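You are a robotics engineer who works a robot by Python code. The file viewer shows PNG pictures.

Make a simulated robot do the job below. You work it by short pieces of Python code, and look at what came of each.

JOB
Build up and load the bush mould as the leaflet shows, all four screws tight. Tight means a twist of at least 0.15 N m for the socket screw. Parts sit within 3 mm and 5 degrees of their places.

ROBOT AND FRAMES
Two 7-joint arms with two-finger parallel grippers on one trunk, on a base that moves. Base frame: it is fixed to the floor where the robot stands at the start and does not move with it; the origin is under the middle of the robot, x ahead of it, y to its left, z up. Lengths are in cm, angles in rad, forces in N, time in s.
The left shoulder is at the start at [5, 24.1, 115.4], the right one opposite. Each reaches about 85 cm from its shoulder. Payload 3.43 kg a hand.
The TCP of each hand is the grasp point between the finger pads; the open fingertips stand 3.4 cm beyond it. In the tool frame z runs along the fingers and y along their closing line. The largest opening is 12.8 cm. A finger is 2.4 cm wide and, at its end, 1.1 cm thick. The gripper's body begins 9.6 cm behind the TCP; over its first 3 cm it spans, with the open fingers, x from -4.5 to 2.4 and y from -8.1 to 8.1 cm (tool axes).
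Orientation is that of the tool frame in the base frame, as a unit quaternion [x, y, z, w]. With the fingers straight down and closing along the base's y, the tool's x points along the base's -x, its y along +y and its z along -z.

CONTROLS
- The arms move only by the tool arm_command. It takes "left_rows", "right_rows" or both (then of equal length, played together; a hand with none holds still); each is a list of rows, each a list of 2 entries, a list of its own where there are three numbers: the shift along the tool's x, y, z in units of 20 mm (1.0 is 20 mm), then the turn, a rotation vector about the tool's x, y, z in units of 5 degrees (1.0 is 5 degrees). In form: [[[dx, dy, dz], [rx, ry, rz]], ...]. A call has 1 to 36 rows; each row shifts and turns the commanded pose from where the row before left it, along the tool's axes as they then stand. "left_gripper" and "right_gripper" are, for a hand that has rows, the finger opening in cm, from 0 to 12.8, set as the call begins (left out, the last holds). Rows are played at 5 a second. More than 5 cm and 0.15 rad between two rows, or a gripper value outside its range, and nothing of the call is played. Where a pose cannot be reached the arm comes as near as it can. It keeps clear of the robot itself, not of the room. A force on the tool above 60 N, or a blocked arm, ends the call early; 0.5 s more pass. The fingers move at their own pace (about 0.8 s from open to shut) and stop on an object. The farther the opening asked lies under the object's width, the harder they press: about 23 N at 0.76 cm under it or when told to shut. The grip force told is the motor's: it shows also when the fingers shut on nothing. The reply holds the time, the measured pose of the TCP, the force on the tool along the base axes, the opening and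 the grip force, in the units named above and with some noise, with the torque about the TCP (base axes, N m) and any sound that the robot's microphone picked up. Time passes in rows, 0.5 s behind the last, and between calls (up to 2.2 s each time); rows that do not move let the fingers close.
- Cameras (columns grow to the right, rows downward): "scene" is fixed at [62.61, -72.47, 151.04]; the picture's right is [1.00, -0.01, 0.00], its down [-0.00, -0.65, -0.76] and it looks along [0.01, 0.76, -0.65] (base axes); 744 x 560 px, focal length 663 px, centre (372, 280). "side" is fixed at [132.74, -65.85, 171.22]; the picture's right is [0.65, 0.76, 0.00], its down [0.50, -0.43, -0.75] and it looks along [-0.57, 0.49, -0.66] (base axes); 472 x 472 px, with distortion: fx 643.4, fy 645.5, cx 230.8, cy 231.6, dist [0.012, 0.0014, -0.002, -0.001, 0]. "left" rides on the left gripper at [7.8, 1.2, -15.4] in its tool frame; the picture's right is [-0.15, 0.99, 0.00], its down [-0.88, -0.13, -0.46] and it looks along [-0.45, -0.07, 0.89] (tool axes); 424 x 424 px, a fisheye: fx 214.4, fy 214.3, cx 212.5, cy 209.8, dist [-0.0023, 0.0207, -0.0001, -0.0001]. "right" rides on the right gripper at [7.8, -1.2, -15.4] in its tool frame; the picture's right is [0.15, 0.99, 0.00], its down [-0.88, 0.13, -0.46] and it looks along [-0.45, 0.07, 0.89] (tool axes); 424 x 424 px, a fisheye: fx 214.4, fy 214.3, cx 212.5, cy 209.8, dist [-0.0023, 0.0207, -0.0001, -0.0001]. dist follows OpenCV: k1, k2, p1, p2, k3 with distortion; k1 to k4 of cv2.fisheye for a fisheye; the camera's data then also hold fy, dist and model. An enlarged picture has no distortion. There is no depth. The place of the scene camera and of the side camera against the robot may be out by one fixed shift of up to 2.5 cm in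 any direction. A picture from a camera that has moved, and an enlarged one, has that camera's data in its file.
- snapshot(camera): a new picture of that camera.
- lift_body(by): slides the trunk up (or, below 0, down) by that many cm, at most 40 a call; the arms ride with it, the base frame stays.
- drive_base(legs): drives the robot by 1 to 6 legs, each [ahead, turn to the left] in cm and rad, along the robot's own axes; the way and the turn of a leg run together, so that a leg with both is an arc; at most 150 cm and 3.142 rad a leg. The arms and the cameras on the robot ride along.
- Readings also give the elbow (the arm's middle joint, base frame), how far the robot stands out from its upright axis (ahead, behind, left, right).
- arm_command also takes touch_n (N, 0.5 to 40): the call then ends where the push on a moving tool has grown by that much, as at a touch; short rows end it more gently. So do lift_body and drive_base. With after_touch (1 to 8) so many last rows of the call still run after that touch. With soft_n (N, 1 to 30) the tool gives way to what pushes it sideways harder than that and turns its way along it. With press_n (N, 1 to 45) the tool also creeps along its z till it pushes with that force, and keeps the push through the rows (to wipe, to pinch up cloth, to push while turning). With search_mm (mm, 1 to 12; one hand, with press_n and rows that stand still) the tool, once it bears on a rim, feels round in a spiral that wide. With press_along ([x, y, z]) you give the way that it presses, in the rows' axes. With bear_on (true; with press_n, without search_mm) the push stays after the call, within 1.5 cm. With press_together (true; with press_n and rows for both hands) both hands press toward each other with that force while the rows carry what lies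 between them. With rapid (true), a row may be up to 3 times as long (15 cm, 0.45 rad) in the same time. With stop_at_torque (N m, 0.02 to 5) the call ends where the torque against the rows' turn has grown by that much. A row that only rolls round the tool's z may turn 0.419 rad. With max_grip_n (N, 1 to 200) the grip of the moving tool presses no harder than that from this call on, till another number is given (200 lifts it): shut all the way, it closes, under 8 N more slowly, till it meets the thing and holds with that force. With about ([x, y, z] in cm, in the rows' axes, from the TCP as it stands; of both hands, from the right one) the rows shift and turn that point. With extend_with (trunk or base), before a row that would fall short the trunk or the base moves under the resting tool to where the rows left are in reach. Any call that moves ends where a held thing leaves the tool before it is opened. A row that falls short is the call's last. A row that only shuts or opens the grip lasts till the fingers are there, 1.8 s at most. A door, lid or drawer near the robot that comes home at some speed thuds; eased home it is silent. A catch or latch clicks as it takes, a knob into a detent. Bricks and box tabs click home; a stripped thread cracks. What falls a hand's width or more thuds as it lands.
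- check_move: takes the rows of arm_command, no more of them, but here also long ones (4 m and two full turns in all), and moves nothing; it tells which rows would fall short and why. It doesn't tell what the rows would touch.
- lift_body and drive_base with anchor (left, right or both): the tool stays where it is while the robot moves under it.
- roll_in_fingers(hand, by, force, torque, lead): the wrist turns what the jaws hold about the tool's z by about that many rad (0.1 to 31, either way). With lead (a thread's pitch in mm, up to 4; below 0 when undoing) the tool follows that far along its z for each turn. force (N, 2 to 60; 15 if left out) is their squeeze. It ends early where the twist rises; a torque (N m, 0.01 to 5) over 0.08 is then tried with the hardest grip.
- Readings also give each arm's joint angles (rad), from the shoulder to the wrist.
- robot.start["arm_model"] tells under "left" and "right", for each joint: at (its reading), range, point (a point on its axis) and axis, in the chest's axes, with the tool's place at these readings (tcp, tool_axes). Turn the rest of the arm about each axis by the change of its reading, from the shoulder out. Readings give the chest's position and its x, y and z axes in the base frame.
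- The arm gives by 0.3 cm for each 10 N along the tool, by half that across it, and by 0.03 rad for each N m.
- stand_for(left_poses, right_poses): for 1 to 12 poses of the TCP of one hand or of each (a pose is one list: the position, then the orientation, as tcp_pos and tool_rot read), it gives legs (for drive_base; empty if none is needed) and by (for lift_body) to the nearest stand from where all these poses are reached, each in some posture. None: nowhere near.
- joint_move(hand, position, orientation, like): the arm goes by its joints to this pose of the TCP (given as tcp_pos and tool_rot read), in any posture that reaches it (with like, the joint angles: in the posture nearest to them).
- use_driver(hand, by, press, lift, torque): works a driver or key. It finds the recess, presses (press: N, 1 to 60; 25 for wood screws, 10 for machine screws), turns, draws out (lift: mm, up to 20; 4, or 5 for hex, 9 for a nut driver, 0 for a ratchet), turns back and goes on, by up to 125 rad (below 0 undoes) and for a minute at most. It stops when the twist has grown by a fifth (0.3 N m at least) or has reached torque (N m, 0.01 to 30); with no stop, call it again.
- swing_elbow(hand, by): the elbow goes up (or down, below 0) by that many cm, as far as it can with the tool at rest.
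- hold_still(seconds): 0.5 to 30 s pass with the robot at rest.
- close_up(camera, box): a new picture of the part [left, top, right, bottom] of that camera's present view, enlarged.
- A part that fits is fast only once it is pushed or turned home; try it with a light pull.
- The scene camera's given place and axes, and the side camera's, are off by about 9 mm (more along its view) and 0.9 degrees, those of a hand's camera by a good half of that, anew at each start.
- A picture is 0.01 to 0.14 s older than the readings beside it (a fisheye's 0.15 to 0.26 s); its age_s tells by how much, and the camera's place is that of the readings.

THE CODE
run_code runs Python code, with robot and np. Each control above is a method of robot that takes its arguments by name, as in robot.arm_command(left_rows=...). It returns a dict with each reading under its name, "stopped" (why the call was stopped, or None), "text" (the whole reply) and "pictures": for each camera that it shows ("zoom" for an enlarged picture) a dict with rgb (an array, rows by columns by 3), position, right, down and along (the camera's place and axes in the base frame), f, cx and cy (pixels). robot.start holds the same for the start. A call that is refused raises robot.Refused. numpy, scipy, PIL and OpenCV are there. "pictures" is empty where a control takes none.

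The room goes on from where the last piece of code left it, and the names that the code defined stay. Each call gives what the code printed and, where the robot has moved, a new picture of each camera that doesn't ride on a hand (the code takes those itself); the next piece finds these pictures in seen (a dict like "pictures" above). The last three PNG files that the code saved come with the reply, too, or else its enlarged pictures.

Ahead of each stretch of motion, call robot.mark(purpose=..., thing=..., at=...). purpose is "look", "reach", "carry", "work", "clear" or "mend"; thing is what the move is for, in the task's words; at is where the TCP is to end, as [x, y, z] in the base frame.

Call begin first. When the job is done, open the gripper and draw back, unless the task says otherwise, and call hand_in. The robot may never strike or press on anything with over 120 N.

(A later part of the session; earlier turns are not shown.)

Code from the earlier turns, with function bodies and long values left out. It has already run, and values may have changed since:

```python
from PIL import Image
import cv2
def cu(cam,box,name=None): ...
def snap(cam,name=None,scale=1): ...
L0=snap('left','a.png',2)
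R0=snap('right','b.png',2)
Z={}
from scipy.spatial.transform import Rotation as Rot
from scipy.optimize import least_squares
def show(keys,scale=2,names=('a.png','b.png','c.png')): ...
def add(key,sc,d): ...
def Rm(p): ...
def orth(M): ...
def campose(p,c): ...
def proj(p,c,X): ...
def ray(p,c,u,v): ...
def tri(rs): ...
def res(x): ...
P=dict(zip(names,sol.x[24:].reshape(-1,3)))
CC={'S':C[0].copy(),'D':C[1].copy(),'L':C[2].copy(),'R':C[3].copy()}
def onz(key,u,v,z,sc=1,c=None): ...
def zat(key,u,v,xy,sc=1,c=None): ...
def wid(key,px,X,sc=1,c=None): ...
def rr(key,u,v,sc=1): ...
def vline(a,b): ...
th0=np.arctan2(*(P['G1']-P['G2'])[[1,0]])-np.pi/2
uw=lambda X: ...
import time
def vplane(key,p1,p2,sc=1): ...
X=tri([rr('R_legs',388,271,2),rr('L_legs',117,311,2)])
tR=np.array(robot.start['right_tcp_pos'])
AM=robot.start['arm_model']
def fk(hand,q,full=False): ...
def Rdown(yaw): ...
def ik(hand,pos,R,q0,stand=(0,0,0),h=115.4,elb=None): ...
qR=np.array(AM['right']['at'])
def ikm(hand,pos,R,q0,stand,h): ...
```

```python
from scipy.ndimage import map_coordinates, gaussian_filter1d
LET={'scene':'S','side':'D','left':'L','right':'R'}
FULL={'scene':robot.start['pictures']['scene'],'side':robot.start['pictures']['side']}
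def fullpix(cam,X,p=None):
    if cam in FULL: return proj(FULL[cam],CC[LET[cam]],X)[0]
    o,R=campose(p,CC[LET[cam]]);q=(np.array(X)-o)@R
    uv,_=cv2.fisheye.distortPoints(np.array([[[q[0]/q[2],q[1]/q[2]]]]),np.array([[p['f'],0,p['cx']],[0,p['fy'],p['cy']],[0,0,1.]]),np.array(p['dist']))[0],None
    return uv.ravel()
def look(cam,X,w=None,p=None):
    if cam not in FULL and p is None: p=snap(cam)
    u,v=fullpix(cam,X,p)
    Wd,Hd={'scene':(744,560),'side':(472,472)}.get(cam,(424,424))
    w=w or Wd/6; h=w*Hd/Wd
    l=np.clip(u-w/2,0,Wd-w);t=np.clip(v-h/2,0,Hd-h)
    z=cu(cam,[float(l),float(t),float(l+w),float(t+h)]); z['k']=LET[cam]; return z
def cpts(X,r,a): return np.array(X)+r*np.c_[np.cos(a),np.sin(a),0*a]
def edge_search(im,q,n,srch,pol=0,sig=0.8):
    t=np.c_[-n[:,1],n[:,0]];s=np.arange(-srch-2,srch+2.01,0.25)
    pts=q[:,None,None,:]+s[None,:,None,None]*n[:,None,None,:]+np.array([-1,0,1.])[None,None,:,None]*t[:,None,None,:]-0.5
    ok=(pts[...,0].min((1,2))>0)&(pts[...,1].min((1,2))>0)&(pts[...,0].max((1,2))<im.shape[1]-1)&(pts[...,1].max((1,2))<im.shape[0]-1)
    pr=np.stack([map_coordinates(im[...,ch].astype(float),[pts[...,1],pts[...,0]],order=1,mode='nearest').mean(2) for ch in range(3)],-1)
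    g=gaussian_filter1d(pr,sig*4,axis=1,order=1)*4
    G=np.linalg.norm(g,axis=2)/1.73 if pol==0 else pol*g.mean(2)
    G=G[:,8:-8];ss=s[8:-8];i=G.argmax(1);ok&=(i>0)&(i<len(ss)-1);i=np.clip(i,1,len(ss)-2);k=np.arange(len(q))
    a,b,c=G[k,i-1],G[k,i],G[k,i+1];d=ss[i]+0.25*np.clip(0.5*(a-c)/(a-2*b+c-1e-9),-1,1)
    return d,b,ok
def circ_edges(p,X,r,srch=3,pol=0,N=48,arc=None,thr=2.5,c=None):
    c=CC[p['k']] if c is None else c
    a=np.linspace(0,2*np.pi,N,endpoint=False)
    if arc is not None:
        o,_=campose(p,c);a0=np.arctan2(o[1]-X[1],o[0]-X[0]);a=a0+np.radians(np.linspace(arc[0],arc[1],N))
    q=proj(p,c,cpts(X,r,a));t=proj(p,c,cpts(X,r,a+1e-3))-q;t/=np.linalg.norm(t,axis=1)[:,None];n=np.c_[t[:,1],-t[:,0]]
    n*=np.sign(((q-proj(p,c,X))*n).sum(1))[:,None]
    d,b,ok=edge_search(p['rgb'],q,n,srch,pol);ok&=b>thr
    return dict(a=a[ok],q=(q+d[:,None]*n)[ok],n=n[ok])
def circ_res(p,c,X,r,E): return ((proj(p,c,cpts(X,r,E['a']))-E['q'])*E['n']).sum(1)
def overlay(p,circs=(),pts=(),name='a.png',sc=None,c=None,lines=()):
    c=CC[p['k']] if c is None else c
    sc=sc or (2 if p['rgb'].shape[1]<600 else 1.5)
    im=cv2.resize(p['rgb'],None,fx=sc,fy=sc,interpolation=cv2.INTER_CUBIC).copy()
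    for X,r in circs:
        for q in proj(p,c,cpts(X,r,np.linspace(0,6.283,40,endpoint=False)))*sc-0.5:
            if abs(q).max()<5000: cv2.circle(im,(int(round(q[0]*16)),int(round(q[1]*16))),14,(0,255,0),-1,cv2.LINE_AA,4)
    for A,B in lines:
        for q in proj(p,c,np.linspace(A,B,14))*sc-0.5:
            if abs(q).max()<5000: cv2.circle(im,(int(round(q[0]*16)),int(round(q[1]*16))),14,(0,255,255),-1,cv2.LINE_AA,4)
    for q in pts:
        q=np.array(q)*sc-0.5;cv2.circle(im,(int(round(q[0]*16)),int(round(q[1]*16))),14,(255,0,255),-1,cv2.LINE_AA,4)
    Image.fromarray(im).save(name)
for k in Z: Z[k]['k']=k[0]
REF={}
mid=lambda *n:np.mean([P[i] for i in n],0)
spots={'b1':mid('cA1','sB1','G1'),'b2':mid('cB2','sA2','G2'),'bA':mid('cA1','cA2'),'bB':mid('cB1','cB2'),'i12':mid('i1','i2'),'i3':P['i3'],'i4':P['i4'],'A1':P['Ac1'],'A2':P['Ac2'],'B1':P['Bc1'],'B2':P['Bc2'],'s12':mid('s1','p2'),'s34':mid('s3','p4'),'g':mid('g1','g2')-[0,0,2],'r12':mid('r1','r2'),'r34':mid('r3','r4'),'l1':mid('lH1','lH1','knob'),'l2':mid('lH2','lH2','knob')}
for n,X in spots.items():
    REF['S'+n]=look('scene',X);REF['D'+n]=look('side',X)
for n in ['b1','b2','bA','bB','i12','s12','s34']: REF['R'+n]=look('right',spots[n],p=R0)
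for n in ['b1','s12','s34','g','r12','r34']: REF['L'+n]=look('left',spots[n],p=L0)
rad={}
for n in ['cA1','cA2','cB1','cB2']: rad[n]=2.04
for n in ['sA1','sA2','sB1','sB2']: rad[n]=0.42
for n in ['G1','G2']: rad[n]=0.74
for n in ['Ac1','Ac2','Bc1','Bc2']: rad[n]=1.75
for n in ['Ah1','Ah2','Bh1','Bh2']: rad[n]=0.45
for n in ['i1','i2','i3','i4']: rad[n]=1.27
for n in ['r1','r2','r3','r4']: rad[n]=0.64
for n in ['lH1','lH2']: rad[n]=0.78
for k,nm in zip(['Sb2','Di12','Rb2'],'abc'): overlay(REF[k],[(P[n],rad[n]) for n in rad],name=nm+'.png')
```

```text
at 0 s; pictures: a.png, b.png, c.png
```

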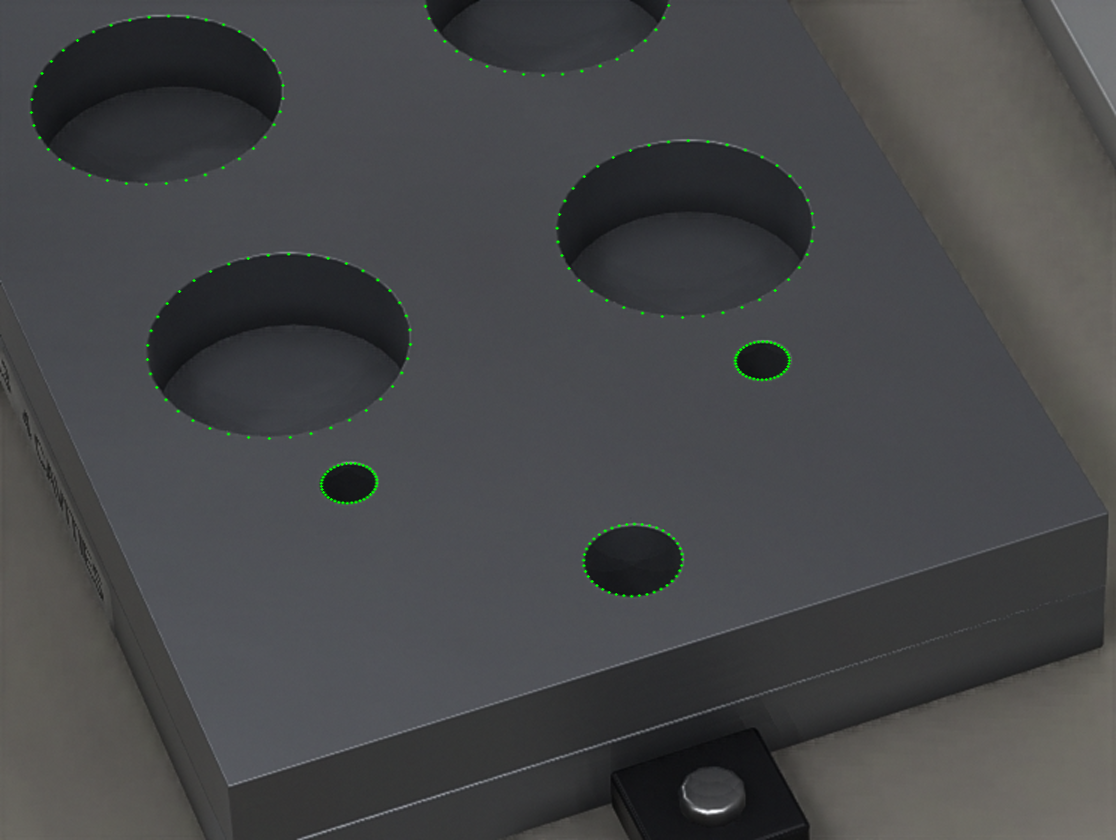

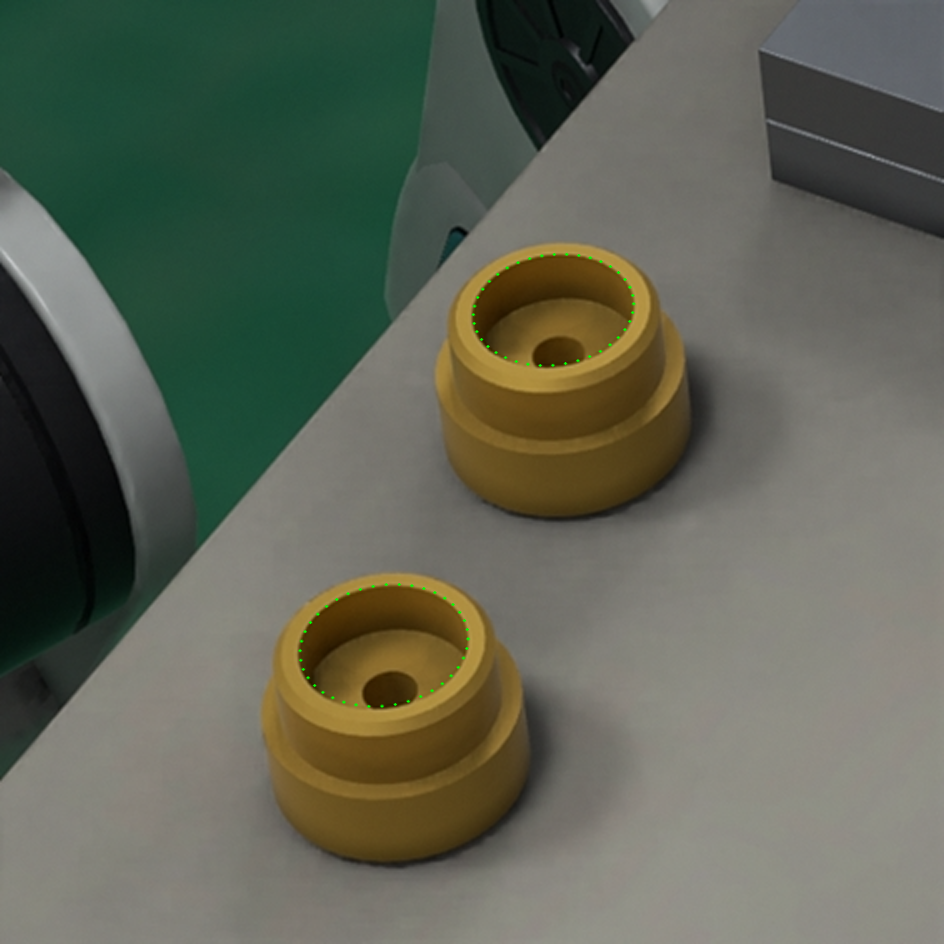

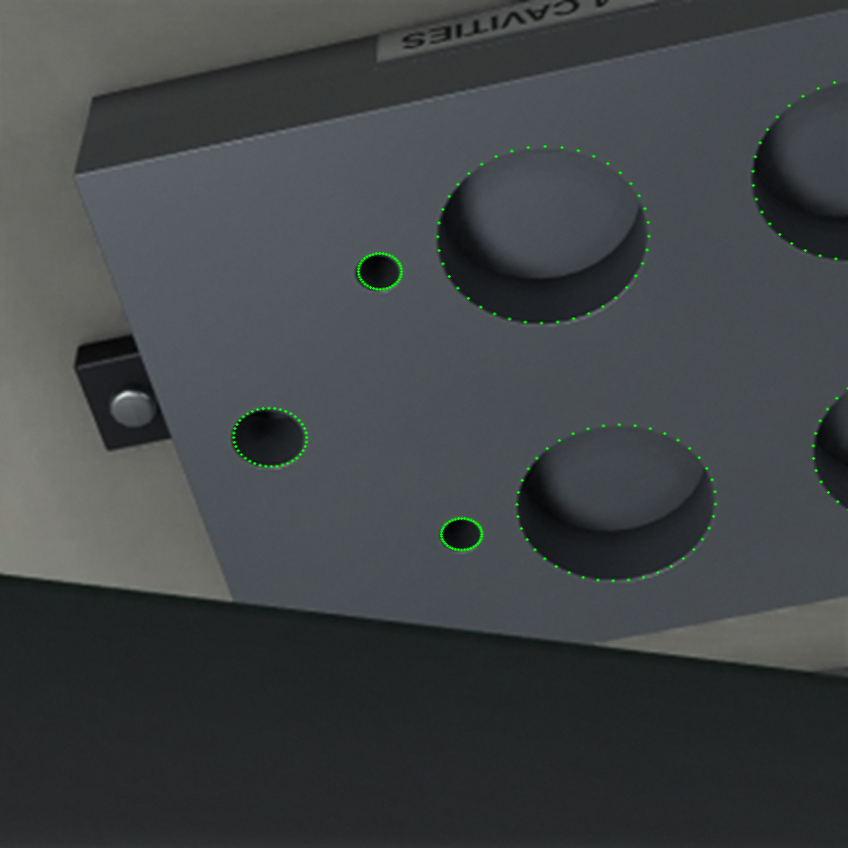

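```python
LOG=[];ST={'r':robot.start}
def pose(r,hand='right'): return np.array(r[hand+'_tcp_pos'],float),Rot.from_quat(r[hand+'_tool_rot']).as_matrix()
CMD={h:pose(robot.start,h) for h in ('left','right')}
def rows_from(p0,R0,poses):
    rows=[]
    for p,R in poses:
        rows.append([list(map(float,R0.T@(p-p0)/2.0)),list(map(float,Rot.from_matrix(R0.T@R).as_rotvec()/np.radians(5)))]);p0,R0=p,R
    return rows
def path(p0,R0,vias,R1=None,v=4.0,a=1.4,vend=0.6,blend=3.0,w=0.13,rot=(0.0,1.0),yaw_by=None):
    pts=[np.array(p0,float)]+[np.array(x,float) for x in vias];dense=[pts[0]]
    for i in range(1,len(pts)-1):
        A,B,Cc=pts[i-1],pts[i],pts[i+1];la,lb=np.linalg.norm(B-A),np.linalg.norm(Cc-B)
        bl=blend[i-1] if np.ndim(blend) else blend
        ra=min(bl,la*(0.5 if i>1 else 0.7));rb=min(bl,lb*(0.5 if i<len(pts)-2 else 0.7))
        s,e=B+(A-B)/max(la,1e-9)*ra,B+(Cc-B)/max(lb,1e-9)*rb
        for t in np.linspace(0,1,12): dense.append((1-t)**2*s+2*t*(1-t)*B+t*t*e)
    dense.append(pts[-1]);dense=np.array(dense);S=np.r_[0,np.cumsum(np.linalg.norm(np.diff(dense,axis=0),axis=1))];L=S[-1]
    R1=R0 if R1 is None else R1;rv=Rot.from_matrix(R1@R0.T).as_rotvec();ang=np.linalg.norm(rv)
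    n=1
    while True:
        k=np.arange(n);st=np.minimum(np.minimum(v,0.7*a+a*k),vend+a*(n-1-k))
        if st.sum()>=L:
            f=np.cumsum(st)/st.sum();g=np.clip((f-rot[0])/(rot[1]-rot[0]),0,1)
            if (np.diff(np.r_[0,g])*ang).max()<=w or n>=36: break
        n+=1
    return [(np.array([np.interp(fi*L,S,dense[:,j]) for j in range(3)]),Rot.from_rotvec(rv*gi).as_matrix()@R0) for fi,gi in zip(f,g)]
def brief(r,hand='right'):
    p,R=pose(r,hand)
    print('t',r['clock'],'stop',r['stopped'],'pos',p,'yaw',round(np.degrees(np.arctan2(R[1,0],R[0,0])),2),'tilt',np.degrees(R[:2,2]).round(2),'F',r[hand+'_force'],'T',r[hand+'_ft_torque'],'gap',r[hand+'_finger_gap'],r[hand+'_finger_force'])
    print('   q',r[hand+'_joint angles'],'elbow',r[hand+'_elbow'],'chest',r['chest position'])
def play(poses,hand='right',grip=None,check=True,quiet=False,**kw):
    rows=rows_from(*CMD[hand],poses)
    if check:
        t=robot.check_move(**{hand+'_rows':rows})['text']
        if 'every row is in reach' not in t: raise RuntimeError(t)
    if grip is not None: kw[hand+'_gripper']=float(grip)
    r=robot.arm_command(**{hand+'_rows':rows},**kw);ST['r']=r
    CMD[hand]=poses[-1] if not r['stopped'] else pose(r,hand)
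    LOG.append((hand,poses[-1],{k:v for k,v in r.items() if k!='pictures'}))
    if not quiet: brief(r,hand)
    return r
def go(vias,R1=None,hand='right',grip=None,pk={},**kw): return play(path(*CMD[hand],vias,R1,**pk),hand,grip,**kw)
robot.mark(purpose='clear',thing='left hand away from the post beside the bench',at=[26.5,23.5,106.8])
r=go([[26.5,23.5,106.8]],hand='left')
print(r['text']); print(r['pictures'].keys())
```

```text
t 1.6 stop None pos [ 26.54  23.32 106.85] yaw -180.0 tilt [ 0.11 -0.11] F [-0.4, 0.4, -0.4] T [0.0, 0.0, -0.04] gap 12.81 0.0
   q [-0.271, 2.152, 0.803, 2.388, 2.281, -1.452, 1.087] elbow [11.29, 49.31, 132.58] chest [-0.02, -0.05, 115.45]
clock: 1.6
left_tcp_pos: [26.54, 23.32, 106.85]
left_tool_rot: [0.0, 1.0, -0.001, 0.001]
left_force: [-0.4, 0.4, -0.4]
left_ft_torque: [0.0, 0.0, -0.04]
left_finger_gap: 12.81
left_finger_force: 0.0
left_joint angles: [-0.271, 2.152, 0.803, 2.388, 2.281, -1.452, 1.087]
left_elbow: [11.29, 49.31, 132.58]
right_tcp_pos: [35.75, -10.21, 108.7]
right_tool_rot: [0.0, 1.0, 0.0, 0.0]
right_force: [-0.1, 0.3, -0.4]
right_ft_torque: [0.01, 0.03, -0.04]
right_finger_gap: 12.78
right_finger_force: 0.1
right_joint angles: [1.801, 0.539, -1.262, 1.944, -1.215, 1.883, -1.649]
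right_elbow: [31.74, -38.55, 122.28]
left joints allow a turn about the tool's z of: [4.363, -2.269]
trunk travel left (down, up): [-32.5, 7.6]
robot x, y, heading: [0.02, -0.11, -0.002]
stands out: [40.3, 28.0, 56.1, 44.9]
chest position: [-0.02, -0.05, 115.45]
chest axes: [[1.0, 0.0, 0.0], [0.0, 1.0, 0.0001], [0.0, -0.0001, 1.0]]
dict_keys([])
at 2 s; pictures: scene, side
```

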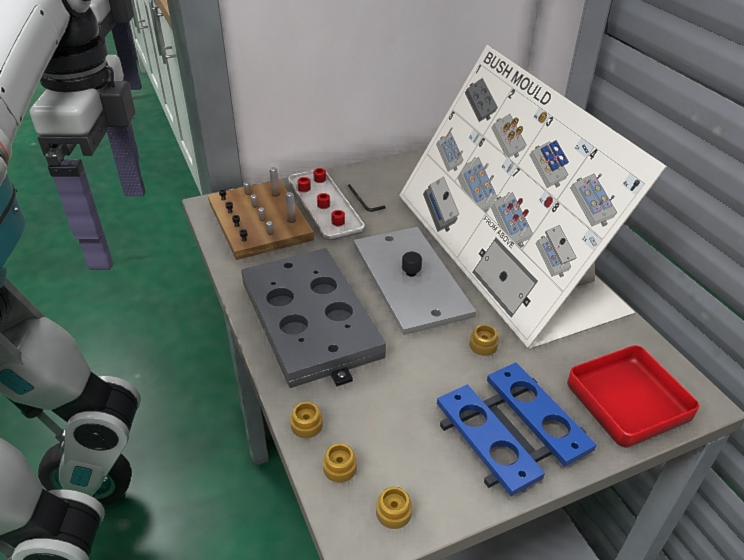

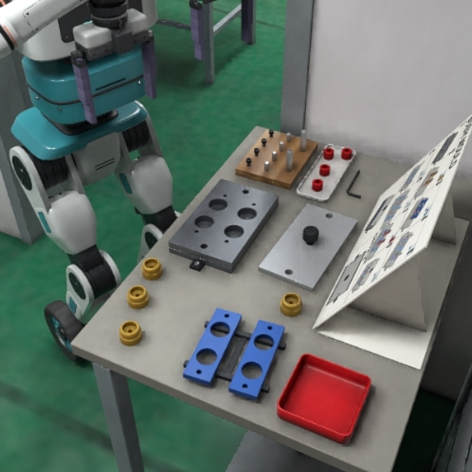

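```python
a=onz('D_hand',627,380,0,2);b=onz('D_leg',110,450,0,2);print(a,b)
if np.linalg.norm(a[:2]-[-11,49])>30 and np.linalg.norm(b[:2])>50:
    robot.mark(purpose='reach',thing='stand at the bench with the bush mould',at=[44.4,16.8,108.7])
    r=robot.drive_base(legs=[[10.5,0.65]]);print(r['text']);ST['r']=r
    CMD={h:pose(r,h) for h in ('left','right')}
    R1=snap('right','a.png',2);print({k:v for k,v in R1.items() if k!='rgb'})
```

```text
[-114.063  130.182    0.   ] [-61.674  -4.289   0.   ]
clock: 3.9
left_tcp_pos: [16.78, 38.06, 106.84]
left_tool_rot: [-0.319, 0.948, 0.0, -0.001]
left_force: [-0.5, 0.4, 0.0]
left_ft_torque: [0.05, 0.01, 0.02]
left_finger_gap: 12.81
left_finger_force: 0.1
left_joint angles: [-0.272, 2.152, 0.801, 2.386, 2.279, -1.452, 1.086]
left_elbow: [-11.06, 49.64, 132.48]
right_tcp_pos: [44.44, 16.74, 108.64]
right_tool_rot: [-0.32, 0.948, 0.0, 0.0]
right_force: [0.5, -0.3, 0.3]
right_ft_torque: [0.02, 0.05, -0.02]
right_finger_gap: 12.78
right_finger_force: 0.1
right_joint angles: [1.801, 0.539, -1.262, 1.943, -1.215, 1.885, -1.651]
right_elbow: [58.28, -7.92, 122.38]
trunk travel left (down, up): [-32.5, 7.6]
robot x, y, heading: [10.2, 3.08, 0.65]
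stands out: [40.3, 28.0, 56.0, 44.9]
chest position: [9.59, 3.3, 115.4]
chest axes: [[0.7951, 0.6064, 0.0001], [-0.6064, 0.7951, 0.0003], [0.0001, -0.0003, 1.0]]
{'position': array([ 39.02,  11.2 , 124.08]), 'right': array([-0.716,  0.698,  0.001]), 'down': array([0.622, 0.637, 0.456]), 'along': array([ 0.318,  0.327, -0.89 ]), 'f': 214.4, 'cx': 212.5, 'cy': 209.8, 'fy': 214.3, 'dist': array([-0.002,  0.021, -0.   , -0.   ]), 'model': 'fisheye', 'age_s': 0.165}
at 4 s; pictures: scene, side, a.png
```

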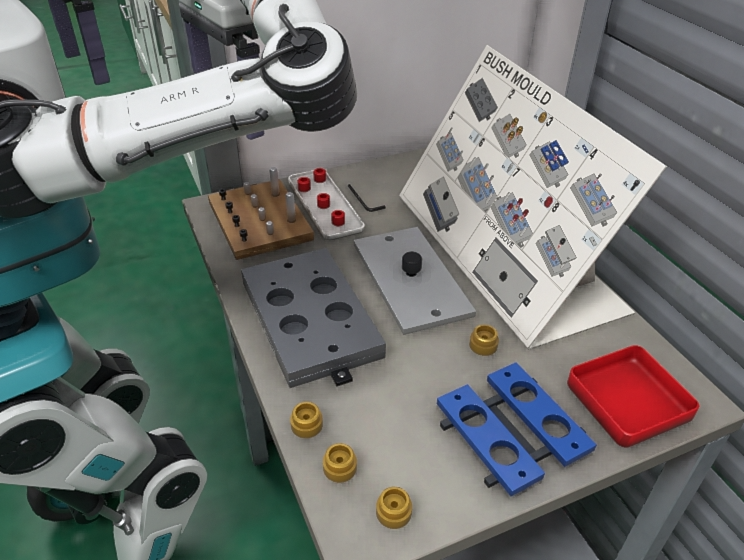

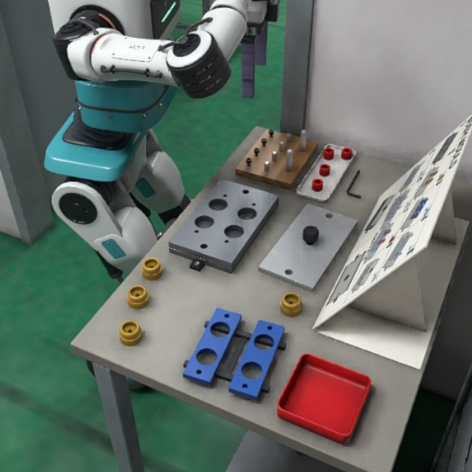

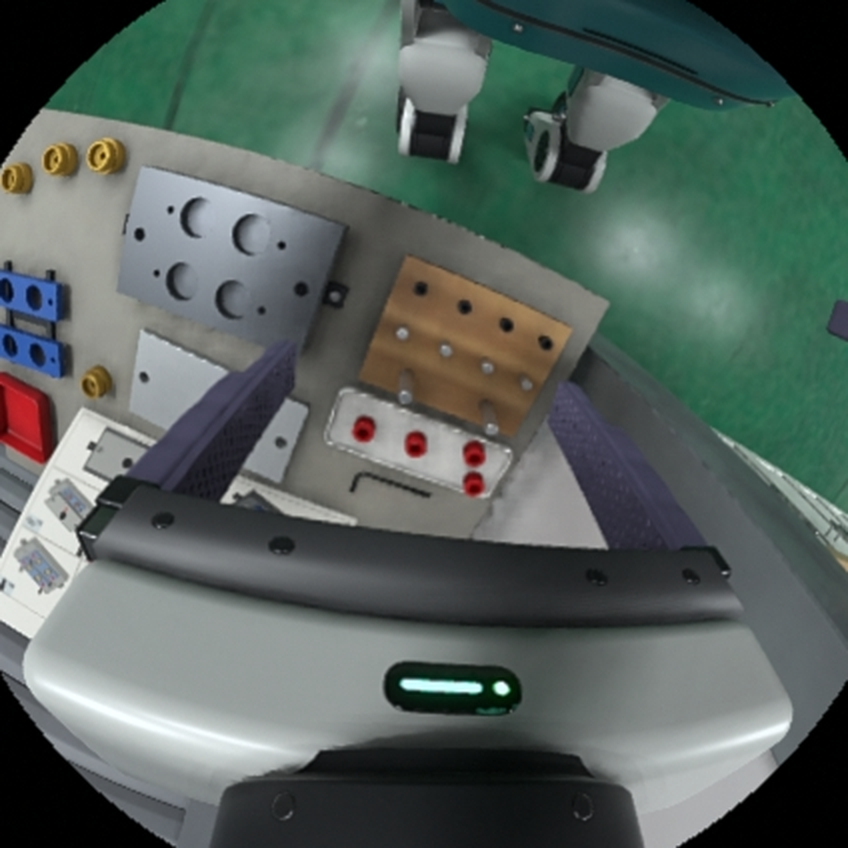

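```python
for k in REF: REF[k]['shot']=k[0]+'0' if k[0] in 'LR' else None
for n in ['b1','b2','bA','s12','s34','g','r12','r34','i12']:
    REF['R1'+n]=look('right',spots[n],p=R1);REF['R1'+n]['shot']='R1'
cls={}
for n in ['cA1','cA2','cB1','cB2']: cls[n]=('base','pocket')
for n in ['sA1','sA2','sB1','sB2']: cls[n]=('base','shole')
for n in ['G1','G2']: cls[n]=('base','ghole')
for n in ['Ac1','Ac2','Bc1','Bc2']: cls[n]=('ret','rbore')
for n in ['Ah1','Ah2','Bh1','Bh2']: cls[n]=('ret','rhole')
for n in ['i1','i2','i3','i4']: cls[n]=('ins','ibore')
for n in ['r1','r2','r3','r4']: cls[n]=('red','redid')
for n in ['lH1','lH2']: cls[n]=('lid','lhole')
for k,nm in zip(['R1b1','R1r12','R1s34'],'abc'): overlay(REF[k],[(P[n],rad[n]) for n in rad]+[(P[n],0.65) for n in ['s1','s2','s3','s4']]+[(P[n],0.45) for n in ['p1','p2','p3','p4','g1','g2']],name=nm+'.png')
```

```text
at 4 s; pictures: a.png, b.png, c.png
```

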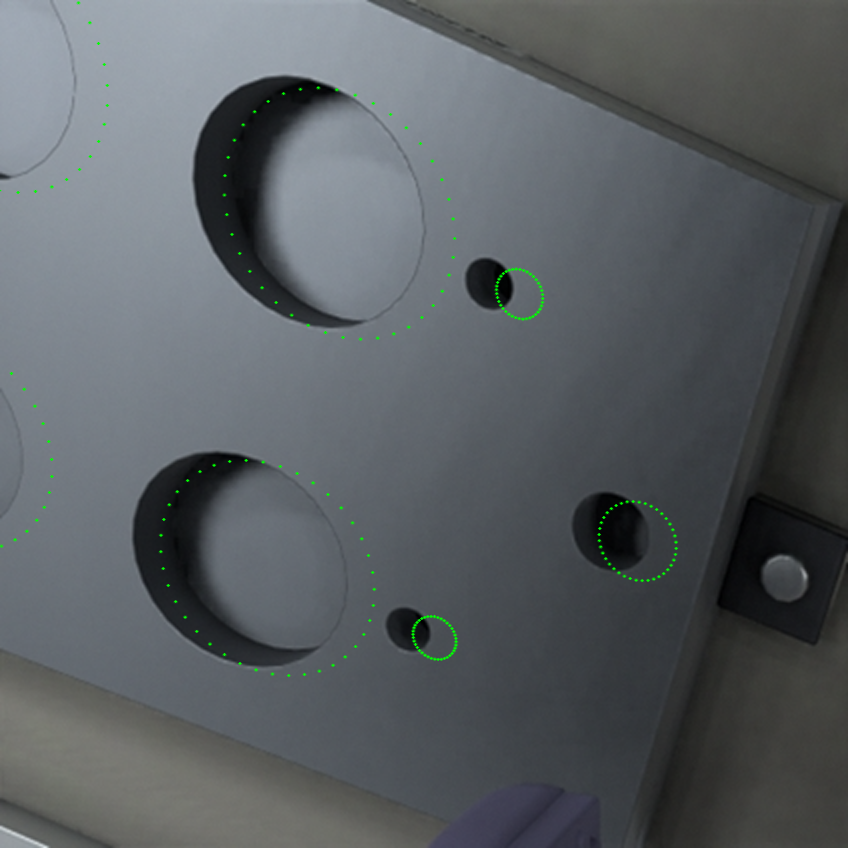

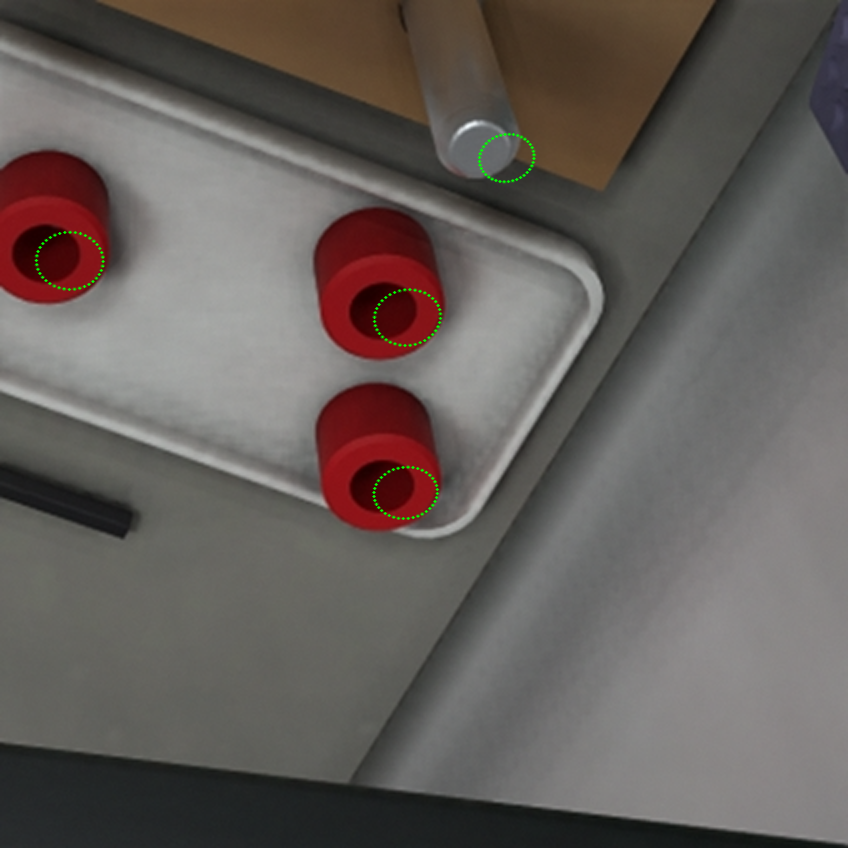

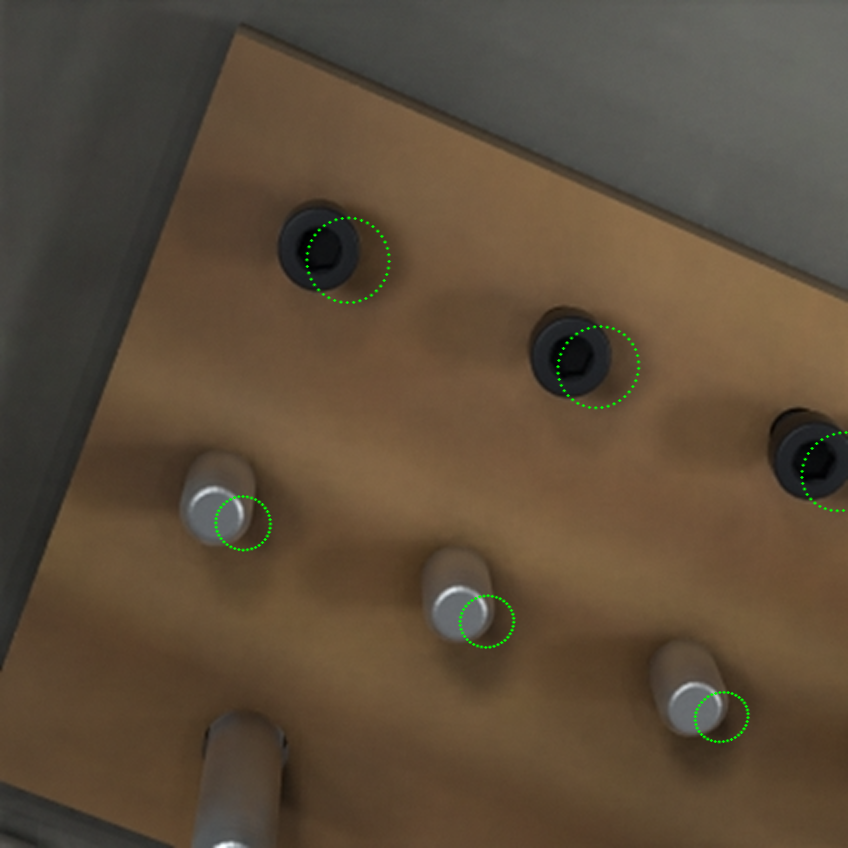

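```python
CS={'S':CC['S'].copy(),'D':CC['D'].copy(),'L0':CC['L'].copy(),'R0':CC['R'].copy(),'R1':CC['R'].copy()}
for k in REF:
    if REF[k]['shot'] is None: REF[k]['shot']=k[0]
man=[('R1b1','sA1',489,283),('R1b1','sB1',408,629),('R1b1','G1',611,531),('R1r12','r2',384,310),('R1r12','r1',382,486),('R1r12','g1',480,147),('R1s34','s4',319,249),('R1s34','s3',571,356),('R1s34','p4',215,514)]
s=least_squares(lambda c:np.r_[np.concatenate([proj(REF[k],c,P[n])[0]-(np.array([u,v])+.5)/2 for k,n,u,v in man]),(c[3:]-CC['R'][3:])/0.01],CC['R'])
CS['R1']=s.x;print(s.x,np.abs(s.fun).max())
for n in ['s1','s2','s3','s4']: cls[n]=('scr','shead');rad[n]=0.65
for n in ['p1','p2','p3','p4']: cls[n]=('core','ctop');rad[n]=0.42
for n in ['g1','g2']: cls[n]=('guide','gtop');rad[n]=0.5
def finger_mask(im):
    f=cv2.GaussianBlur(im,(0,0),1.5).astype(float);r,g,b=f[...,0],f[...,1],f[...,2]
    m=((b-g)>0.16*g+3)&((r-g)>-1)&(b>r)
    return cv2.dilate(cv2.morphologyEx(m.astype(np.uint8),cv2.MORPH_OPEN,np.ones((5,5))),np.ones((13,13)))>0
def get_edges(p,feats,srch=3,c=None):
    c=CS[p['shot']] if c is None else c;out=[]
    fm=finger_mask(p['rgb']) if p['k'] in 'LR' else None
    H,Wd=p['rgb'].shape[:2];o,Rc=campose(p,c)
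    for n in feats:
        if ((P[n]-o)@Rc)[2]<5: continue
        q=proj(p,c,P[n])[0]
        if not(-100<q[0]<Wd+100 and -100<q[1]<H+100): continue
        typ=cls[n][1];arc=None;pol=0
        if typ=='shead':
            arc=(100,260);pol=1
        if typ in('shole','ghole','rhole','redid'): pol=1
        if typ in('ctop','gtop'): continue
        E=circ_edges(p,P[n],rad[n],srch,pol,N=40 if rad[n]>1 else 24,arc=arc,c=c)
        if fm is not None and len(E['a']):
            ok=~fm[np.clip(E['q'][:,1].astype(int),0,H-1),np.clip(E['q'][:,0].astype(int),0,Wd-1)];E={k:v[ok] for k,v in E.items()}
        if len(E['a'])>=(10 if rad[n]>1 else 14): out.append((p,n,E))
    return out
SHOTSIG={'L0':(0.3,0.003),'R0':(0.3,0.003)}
def bundle(ED,extra=None,verbose=True):
    feats=sorted({n for _,n,_ in ED});lv=sorted({cls[n][0] for n in feats});rc=sorted({cls[n][1] for n in feats});sh=sorted({p['shot'] for p,_,_ in ED})
    nf=len(feats)
    x0=np.r_[np.concatenate([CS[s] for s in sh]),CC['L'],CC['R'],np.concatenate([P[n][:2] for n in feats]),[np.mean([P[n][2] for n in feats if cls[n][0]==l]) for l in lv],[np.mean([rad[n] for n in feats if cls[n][1]==l]) for l in rc]]
    def un(x):
        i=6*len(sh);cs=dict(zip(sh,x[:i].reshape(-1,6)));h={'L':x[i:i+6],'R':x[i+6:i+12]};i+=12
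        xy=x[i:i+2*nf].reshape(-1,2);i+=2*nf;z=dict(zip(lv,x[i:i+len(lv)]));i+=len(lv);rr_=dict(zip(rc,x[i:]))
        return cs,h,{n:np.r_[xy[j],z[cls[n][0]]] for j,n in enumerate(feats)},{n:rr_[cls[n][1]] for n in feats}
    R0c={id(p):orth(Rm(p)) for p,_,_ in ED};CS_=[np.c_[np.cos(E['a']),np.sin(E['a']),0*E['a']] for _,_,E in ED]
    def f(x):
        cs,h,X,r=un(x);out=[];Rs={s:Rot.from_rotvec(cs[s][3:]).as_matrix() for s in sh}
        for (p,n,E),cs_ in zip(ED,CS_):
            R0=R0c[id(p)];q=(X[n]+r[n]*cs_-p['position']-R0@cs[p['shot']][:3])@(R0@Rs[p['shot']])
            e=((q[:,:2]/q[:,2:]*p['f']+[p['cx'],p['cy']]-E['q'])*E['n']).sum(1)/0.5
            out.append(np.sign(e)*np.sqrt(np.log1p(e*e))*0.4)
        ne=sum(map(len,out))
        for s in sh:
            if s in 'SD': out.append(cs[s]/np.r_[[1.5]*3,[0.012]*3])
            else:
                a,b=SHOTSIG.get(s,(0.04,0.0007));out.append((cs[s]-h[s[0]])/np.r_[[a]*3,[b]*3])
        for k in h: out.append(h[k]/np.r_[[0.35]*3,[0.006]*3])
        if extra: out.append(extra(cs,h,X))
        f.ne=ne
        return np.concatenate(out)
    s=least_squares(f,x0,x_scale='jac',max_nfev=30);cs,h,X,r=un(s.x)
    CS.update({k:v.copy() for k,v in cs.items()});CC.update({k:v.copy() for k,v in h.items()});CC['S']=CS['S'];CC['D']=CS['D'];P.update(X);rad.update(r)
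    if verbose:
        print('edges',f.ne,'median px',np.median(np.abs(np.concatenate([circ_res(p,CS[p['shot']],P[n],rad[n],E) for p,n,E in ED]))))
        for k in sh: print(k,cs[k][:3],cs[k][3:]*1000)
        for k in h: print('hand',k,h[k][:3],h[k][3:]*1000)
        print({cls[n][1]:round(2*rad[n],3) for n in feats},{cls[n][0]:round(P[n][2],3) for n in feats})
    return s
t=time.time()
ED0=[e for p in REF.values() for e in get_edges(p,cls,4)]
s=bundle(ED0);print(time.time()-t)
for a,b in [('G1','G2'),('cA1','cB1'),('cA2','cB2'),('cA1','cA2'),('cB1','cB2'),('sA1','sA2'),('sB1','sB2'),('Ah1','Ah2'),('Bh1','Bh2'),('Ac1','Ac2'),('lH1','lH2'),('s1','s4')]: print(a,b,np.linalg.norm(P[a]-P[b]).round(3))
print(P['G1'],P['G2'])
```

```text
[ 0.242  0.106 -0.467 -0.002 -0.    -0.005] 0.8270883127185584
edges 7223 median px 0.13207027917463088
D [0.263 0.512 0.099] [-0.824 -0.936  9.056]
L0 [-0.081  0.038  0.609] [2.633 4.744 3.482]
R0 [-0.069  0.133 -0.406] [-5.855 -5.447 -5.592]
R1 [ 0.076  0.167 -0.352] [-5.94  -4.699 -6.775]
S [0.248 0.084 1.146] [ 0.331 15.88  -3.463]
hand L [-0.047  0.022  0.351] [2.106 3.795 2.786]
hand R [ 0.072  0.164 -0.348] [-5.86  -4.677 -6.629]
{'rbore': np.float64(3.492), 'rhole': np.float64(0.907), 'ghole': np.float64(1.452), 'pocket': np.float64(4.035), 'ibore': np.float64(2.567), 'lhole': np.float64(1.539), 'redid': np.float64(1.293), 'shead': np.float64(1.277), 'shole': np.float64(0.834)} {'ret': np.float64(84.518), 'base': np.float64(85.308), 'ins': np.float64(85.134), 'lid': np.float64(83.519), 'red': np.float64(84.785), 'scr': np.float64(85.887)}
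8.61757206916809
G1 G2 19.102
cA1 cB1 6.76
cA2 cB2 6.761
cA1 cA2 6.168
cB1 cB2 6.167
sA1 sA2 12.734
sB1 sB2 12.731
Ah1 Ah2 12.726
Bh1 Bh2 12.726
Ac1 Ac2 6.162
lH1 lH2 19.102
s1 s4 13.136
[52.1    7.736 85.308] [59.501 -9.874 85.308]
at 4 s; pictures: none, as the robot has not moved
```

```python
Ryaw=lambda d:Rdown(th0+np.radians(d))
tgt=np.r_[P['i1'][:2],91.0]
robot.mark(purpose='reach',thing='first brass cavity insert',at=[float(tgt[0]),float(tgt[1]),87.7])
r=go([[57,0,101],tgt+[0,0,3],tgt],Ryaw(125),grip=5.4,pk=dict(blend=[15,3]))
R2=snap('right','a.png',2);print({k:v for k,v in R2.items() if k!='rgb'})
```

```text
t 7.2 stop None pos [ 56.61 -20.4   90.93] yaw 147.95 tilt [0.06 0.22] F [-0.1, -0.2, 0.1] T [-0.03, 0.03, -0.02] gap 5.37 0.1
   q [1.621, 2.023, -1.632, 2.279, -1.597, 1.569, -1.674] elbow [36.25, -42.8, 114.57] chest [9.77, 3.27, 115.25]
{'position': array([ 49.47, -17.12, 106.27]), 'right': array([0.401, 0.916, 0.004]), 'down': array([ 0.815, -0.358,  0.456]), 'along': array([ 0.419, -0.18 , -0.89 ]), 'f': 214.4, 'cx': 212.5, 'cy': 209.8, 'fy': 214.3, 'dist': array([-0.002,  0.021, -0.   , -0.   ]), 'model': 'fisheye', 'age_s': 0.166}
at 7 s; pictures: scene, side, a.png
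```

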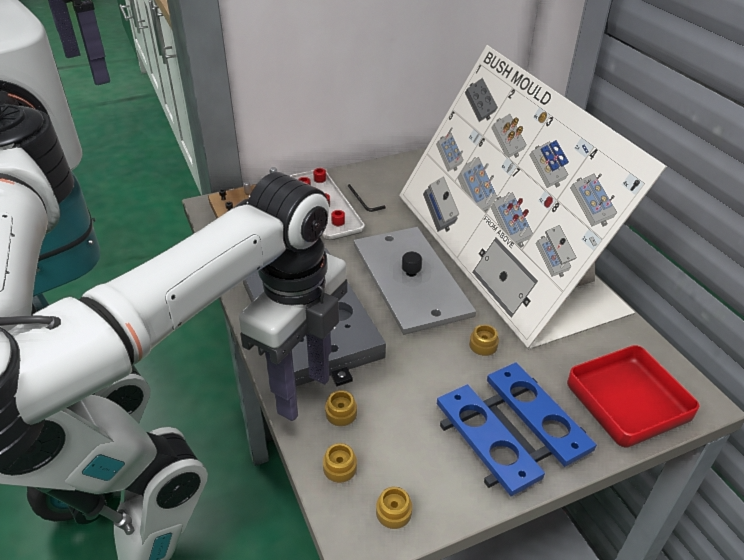

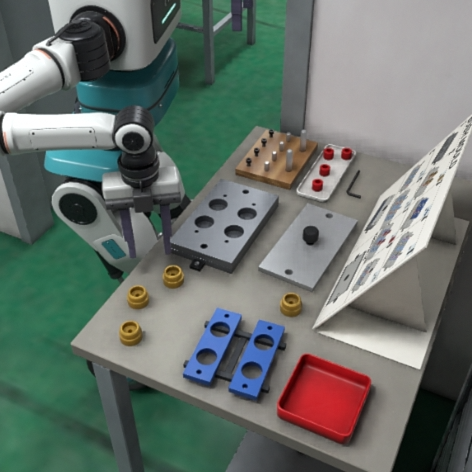

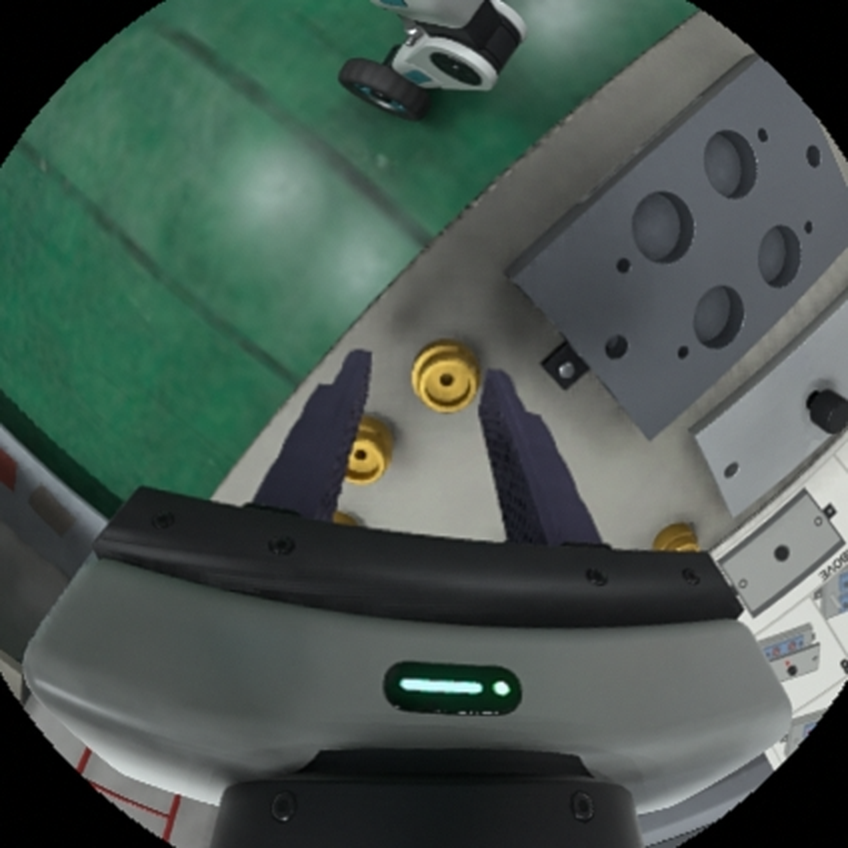

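```python
print(r['text']);print(CMD['right'][0],P['i1'])
d=np.abs(seen['side']['rgb'].astype(int)-robot.start['pictures']['side']['rgb']).sum(2)
Xn=tri([ray(FULL['scene'],CC['S'],341.5,403),ray(FULL['side'],CC['D'],173.5,271.5)]);print(Xn)
zs=look('scene',Xn);zd=look('side',Xn);CS['R2']=CC['R'].copy()
zr=look('right',Xn,w=100,p=R2);zr['shot']='R2'
for z,nm in zip((zs,zd,zr),'abc'): overlay(z,[(Xn,1.28)]+[(P[n],rad[n]) for n in rad],name=nm+'.png')
```

```text
clock: 7.2
left_tcp_pos: [16.78, 38.09, 106.83]
left_tool_rot: [-0.319, 0.948, 0.0, -0.001]
left_force: [0.1, -0.1, -0.5]
left_ft_torque: [-0.02, 0.0, 0.03]
left_finger_gap: 12.81
left_finger_force: 0.1
left_joint angles: [-0.276, 2.15, 0.808, 2.382, 2.283, -1.459, 1.086]
left_elbow: [-11.38, 49.2, 132.54]
right_tcp_pos: [56.61, -20.4, 90.93]
right_tool_rot: [0.276, 0.961, 0.002, 0.0]
right_force: [-0.1, -0.2, 0.1]
right_ft_torque: [-0.03, 0.03, -0.02]
right_finger_gap: 5.37
right_finger_force: 0.1
right_joint angles: [1.621, 2.023, -1.632, 2.279, -1.597, 1.569, -1.674]
right_elbow: [36.25, -42.8, 114.57]
right joints allow a turn about the tool's z of: [4.538, -1.222]
trunk travel left (down, up): [-32.5, 7.6]
robot x, y, heading: [10.22, 3.1, 0.652]
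stands out: [31.2, 28.0, 56.1, 58.4]
chest position: [9.77, 3.27, 115.25]
chest axes: [[0.7949, 0.6068, 0.0], [-0.6068, 0.7949, 0.0001], [0.0, -0.0001, 1.0]]
[ 56.451 -20.336  91.   ] [ 56.451 -20.336  85.134]
[ 60.728 -18.383  84.636]
at 7 s; pictures: a.png, b.png, c.png
```

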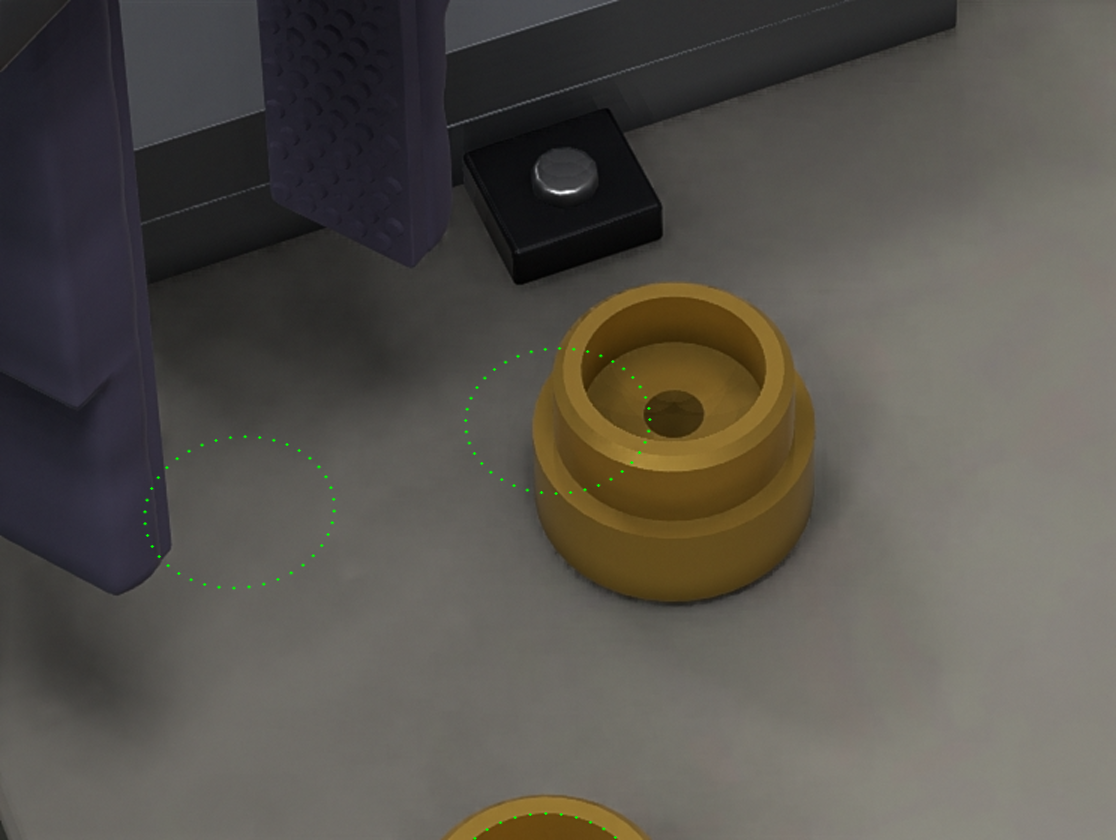

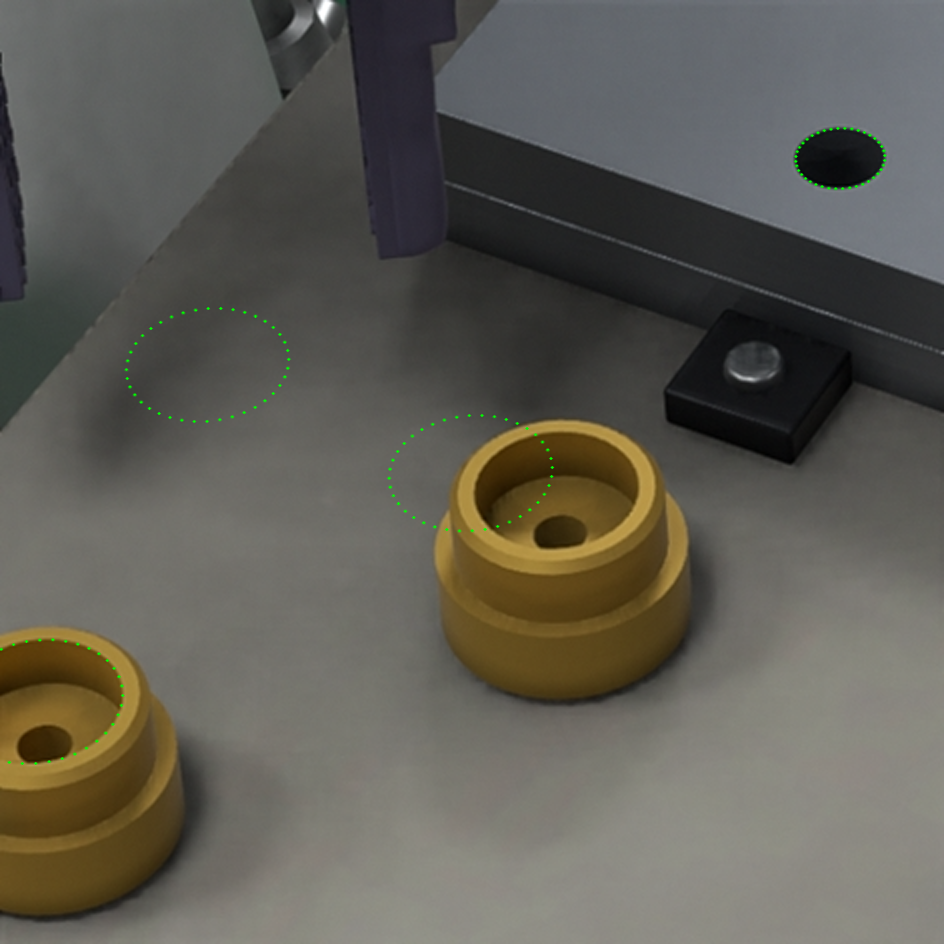

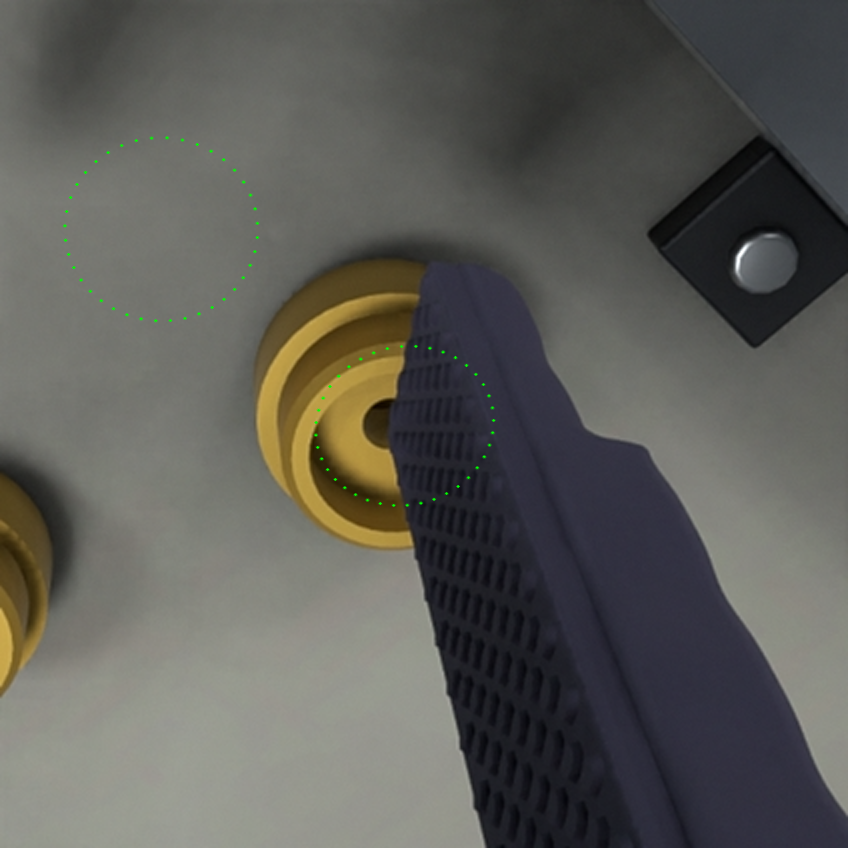

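```python
r0=robot.snapshot(camera='side');print(r0.get('clock'),r0['text'][:300])
zs=look('scene',Xn+[1.5,0,0],w=200);zd=look('side',Xn+[1.5,0,0],w=130);R2=snap('right')
zr=look('right',Xn,w=100,p=R2);zr['shot']='R2'
print(zs['age_s'],zd['age_s'],zr['age_s'],R2['position'])
for z,nm in zip((zs,zd,zr),'abc'): overlay(z,[(Xn,1.28)]+[(P[n],rad[n]) for n in rad],name=nm+'.png')
```

```text
None taken
0.04 0.029 0.157 [ 49.47 -17.11 106.27]
at 7 s; pictures: a.png, b.png, c.png
```

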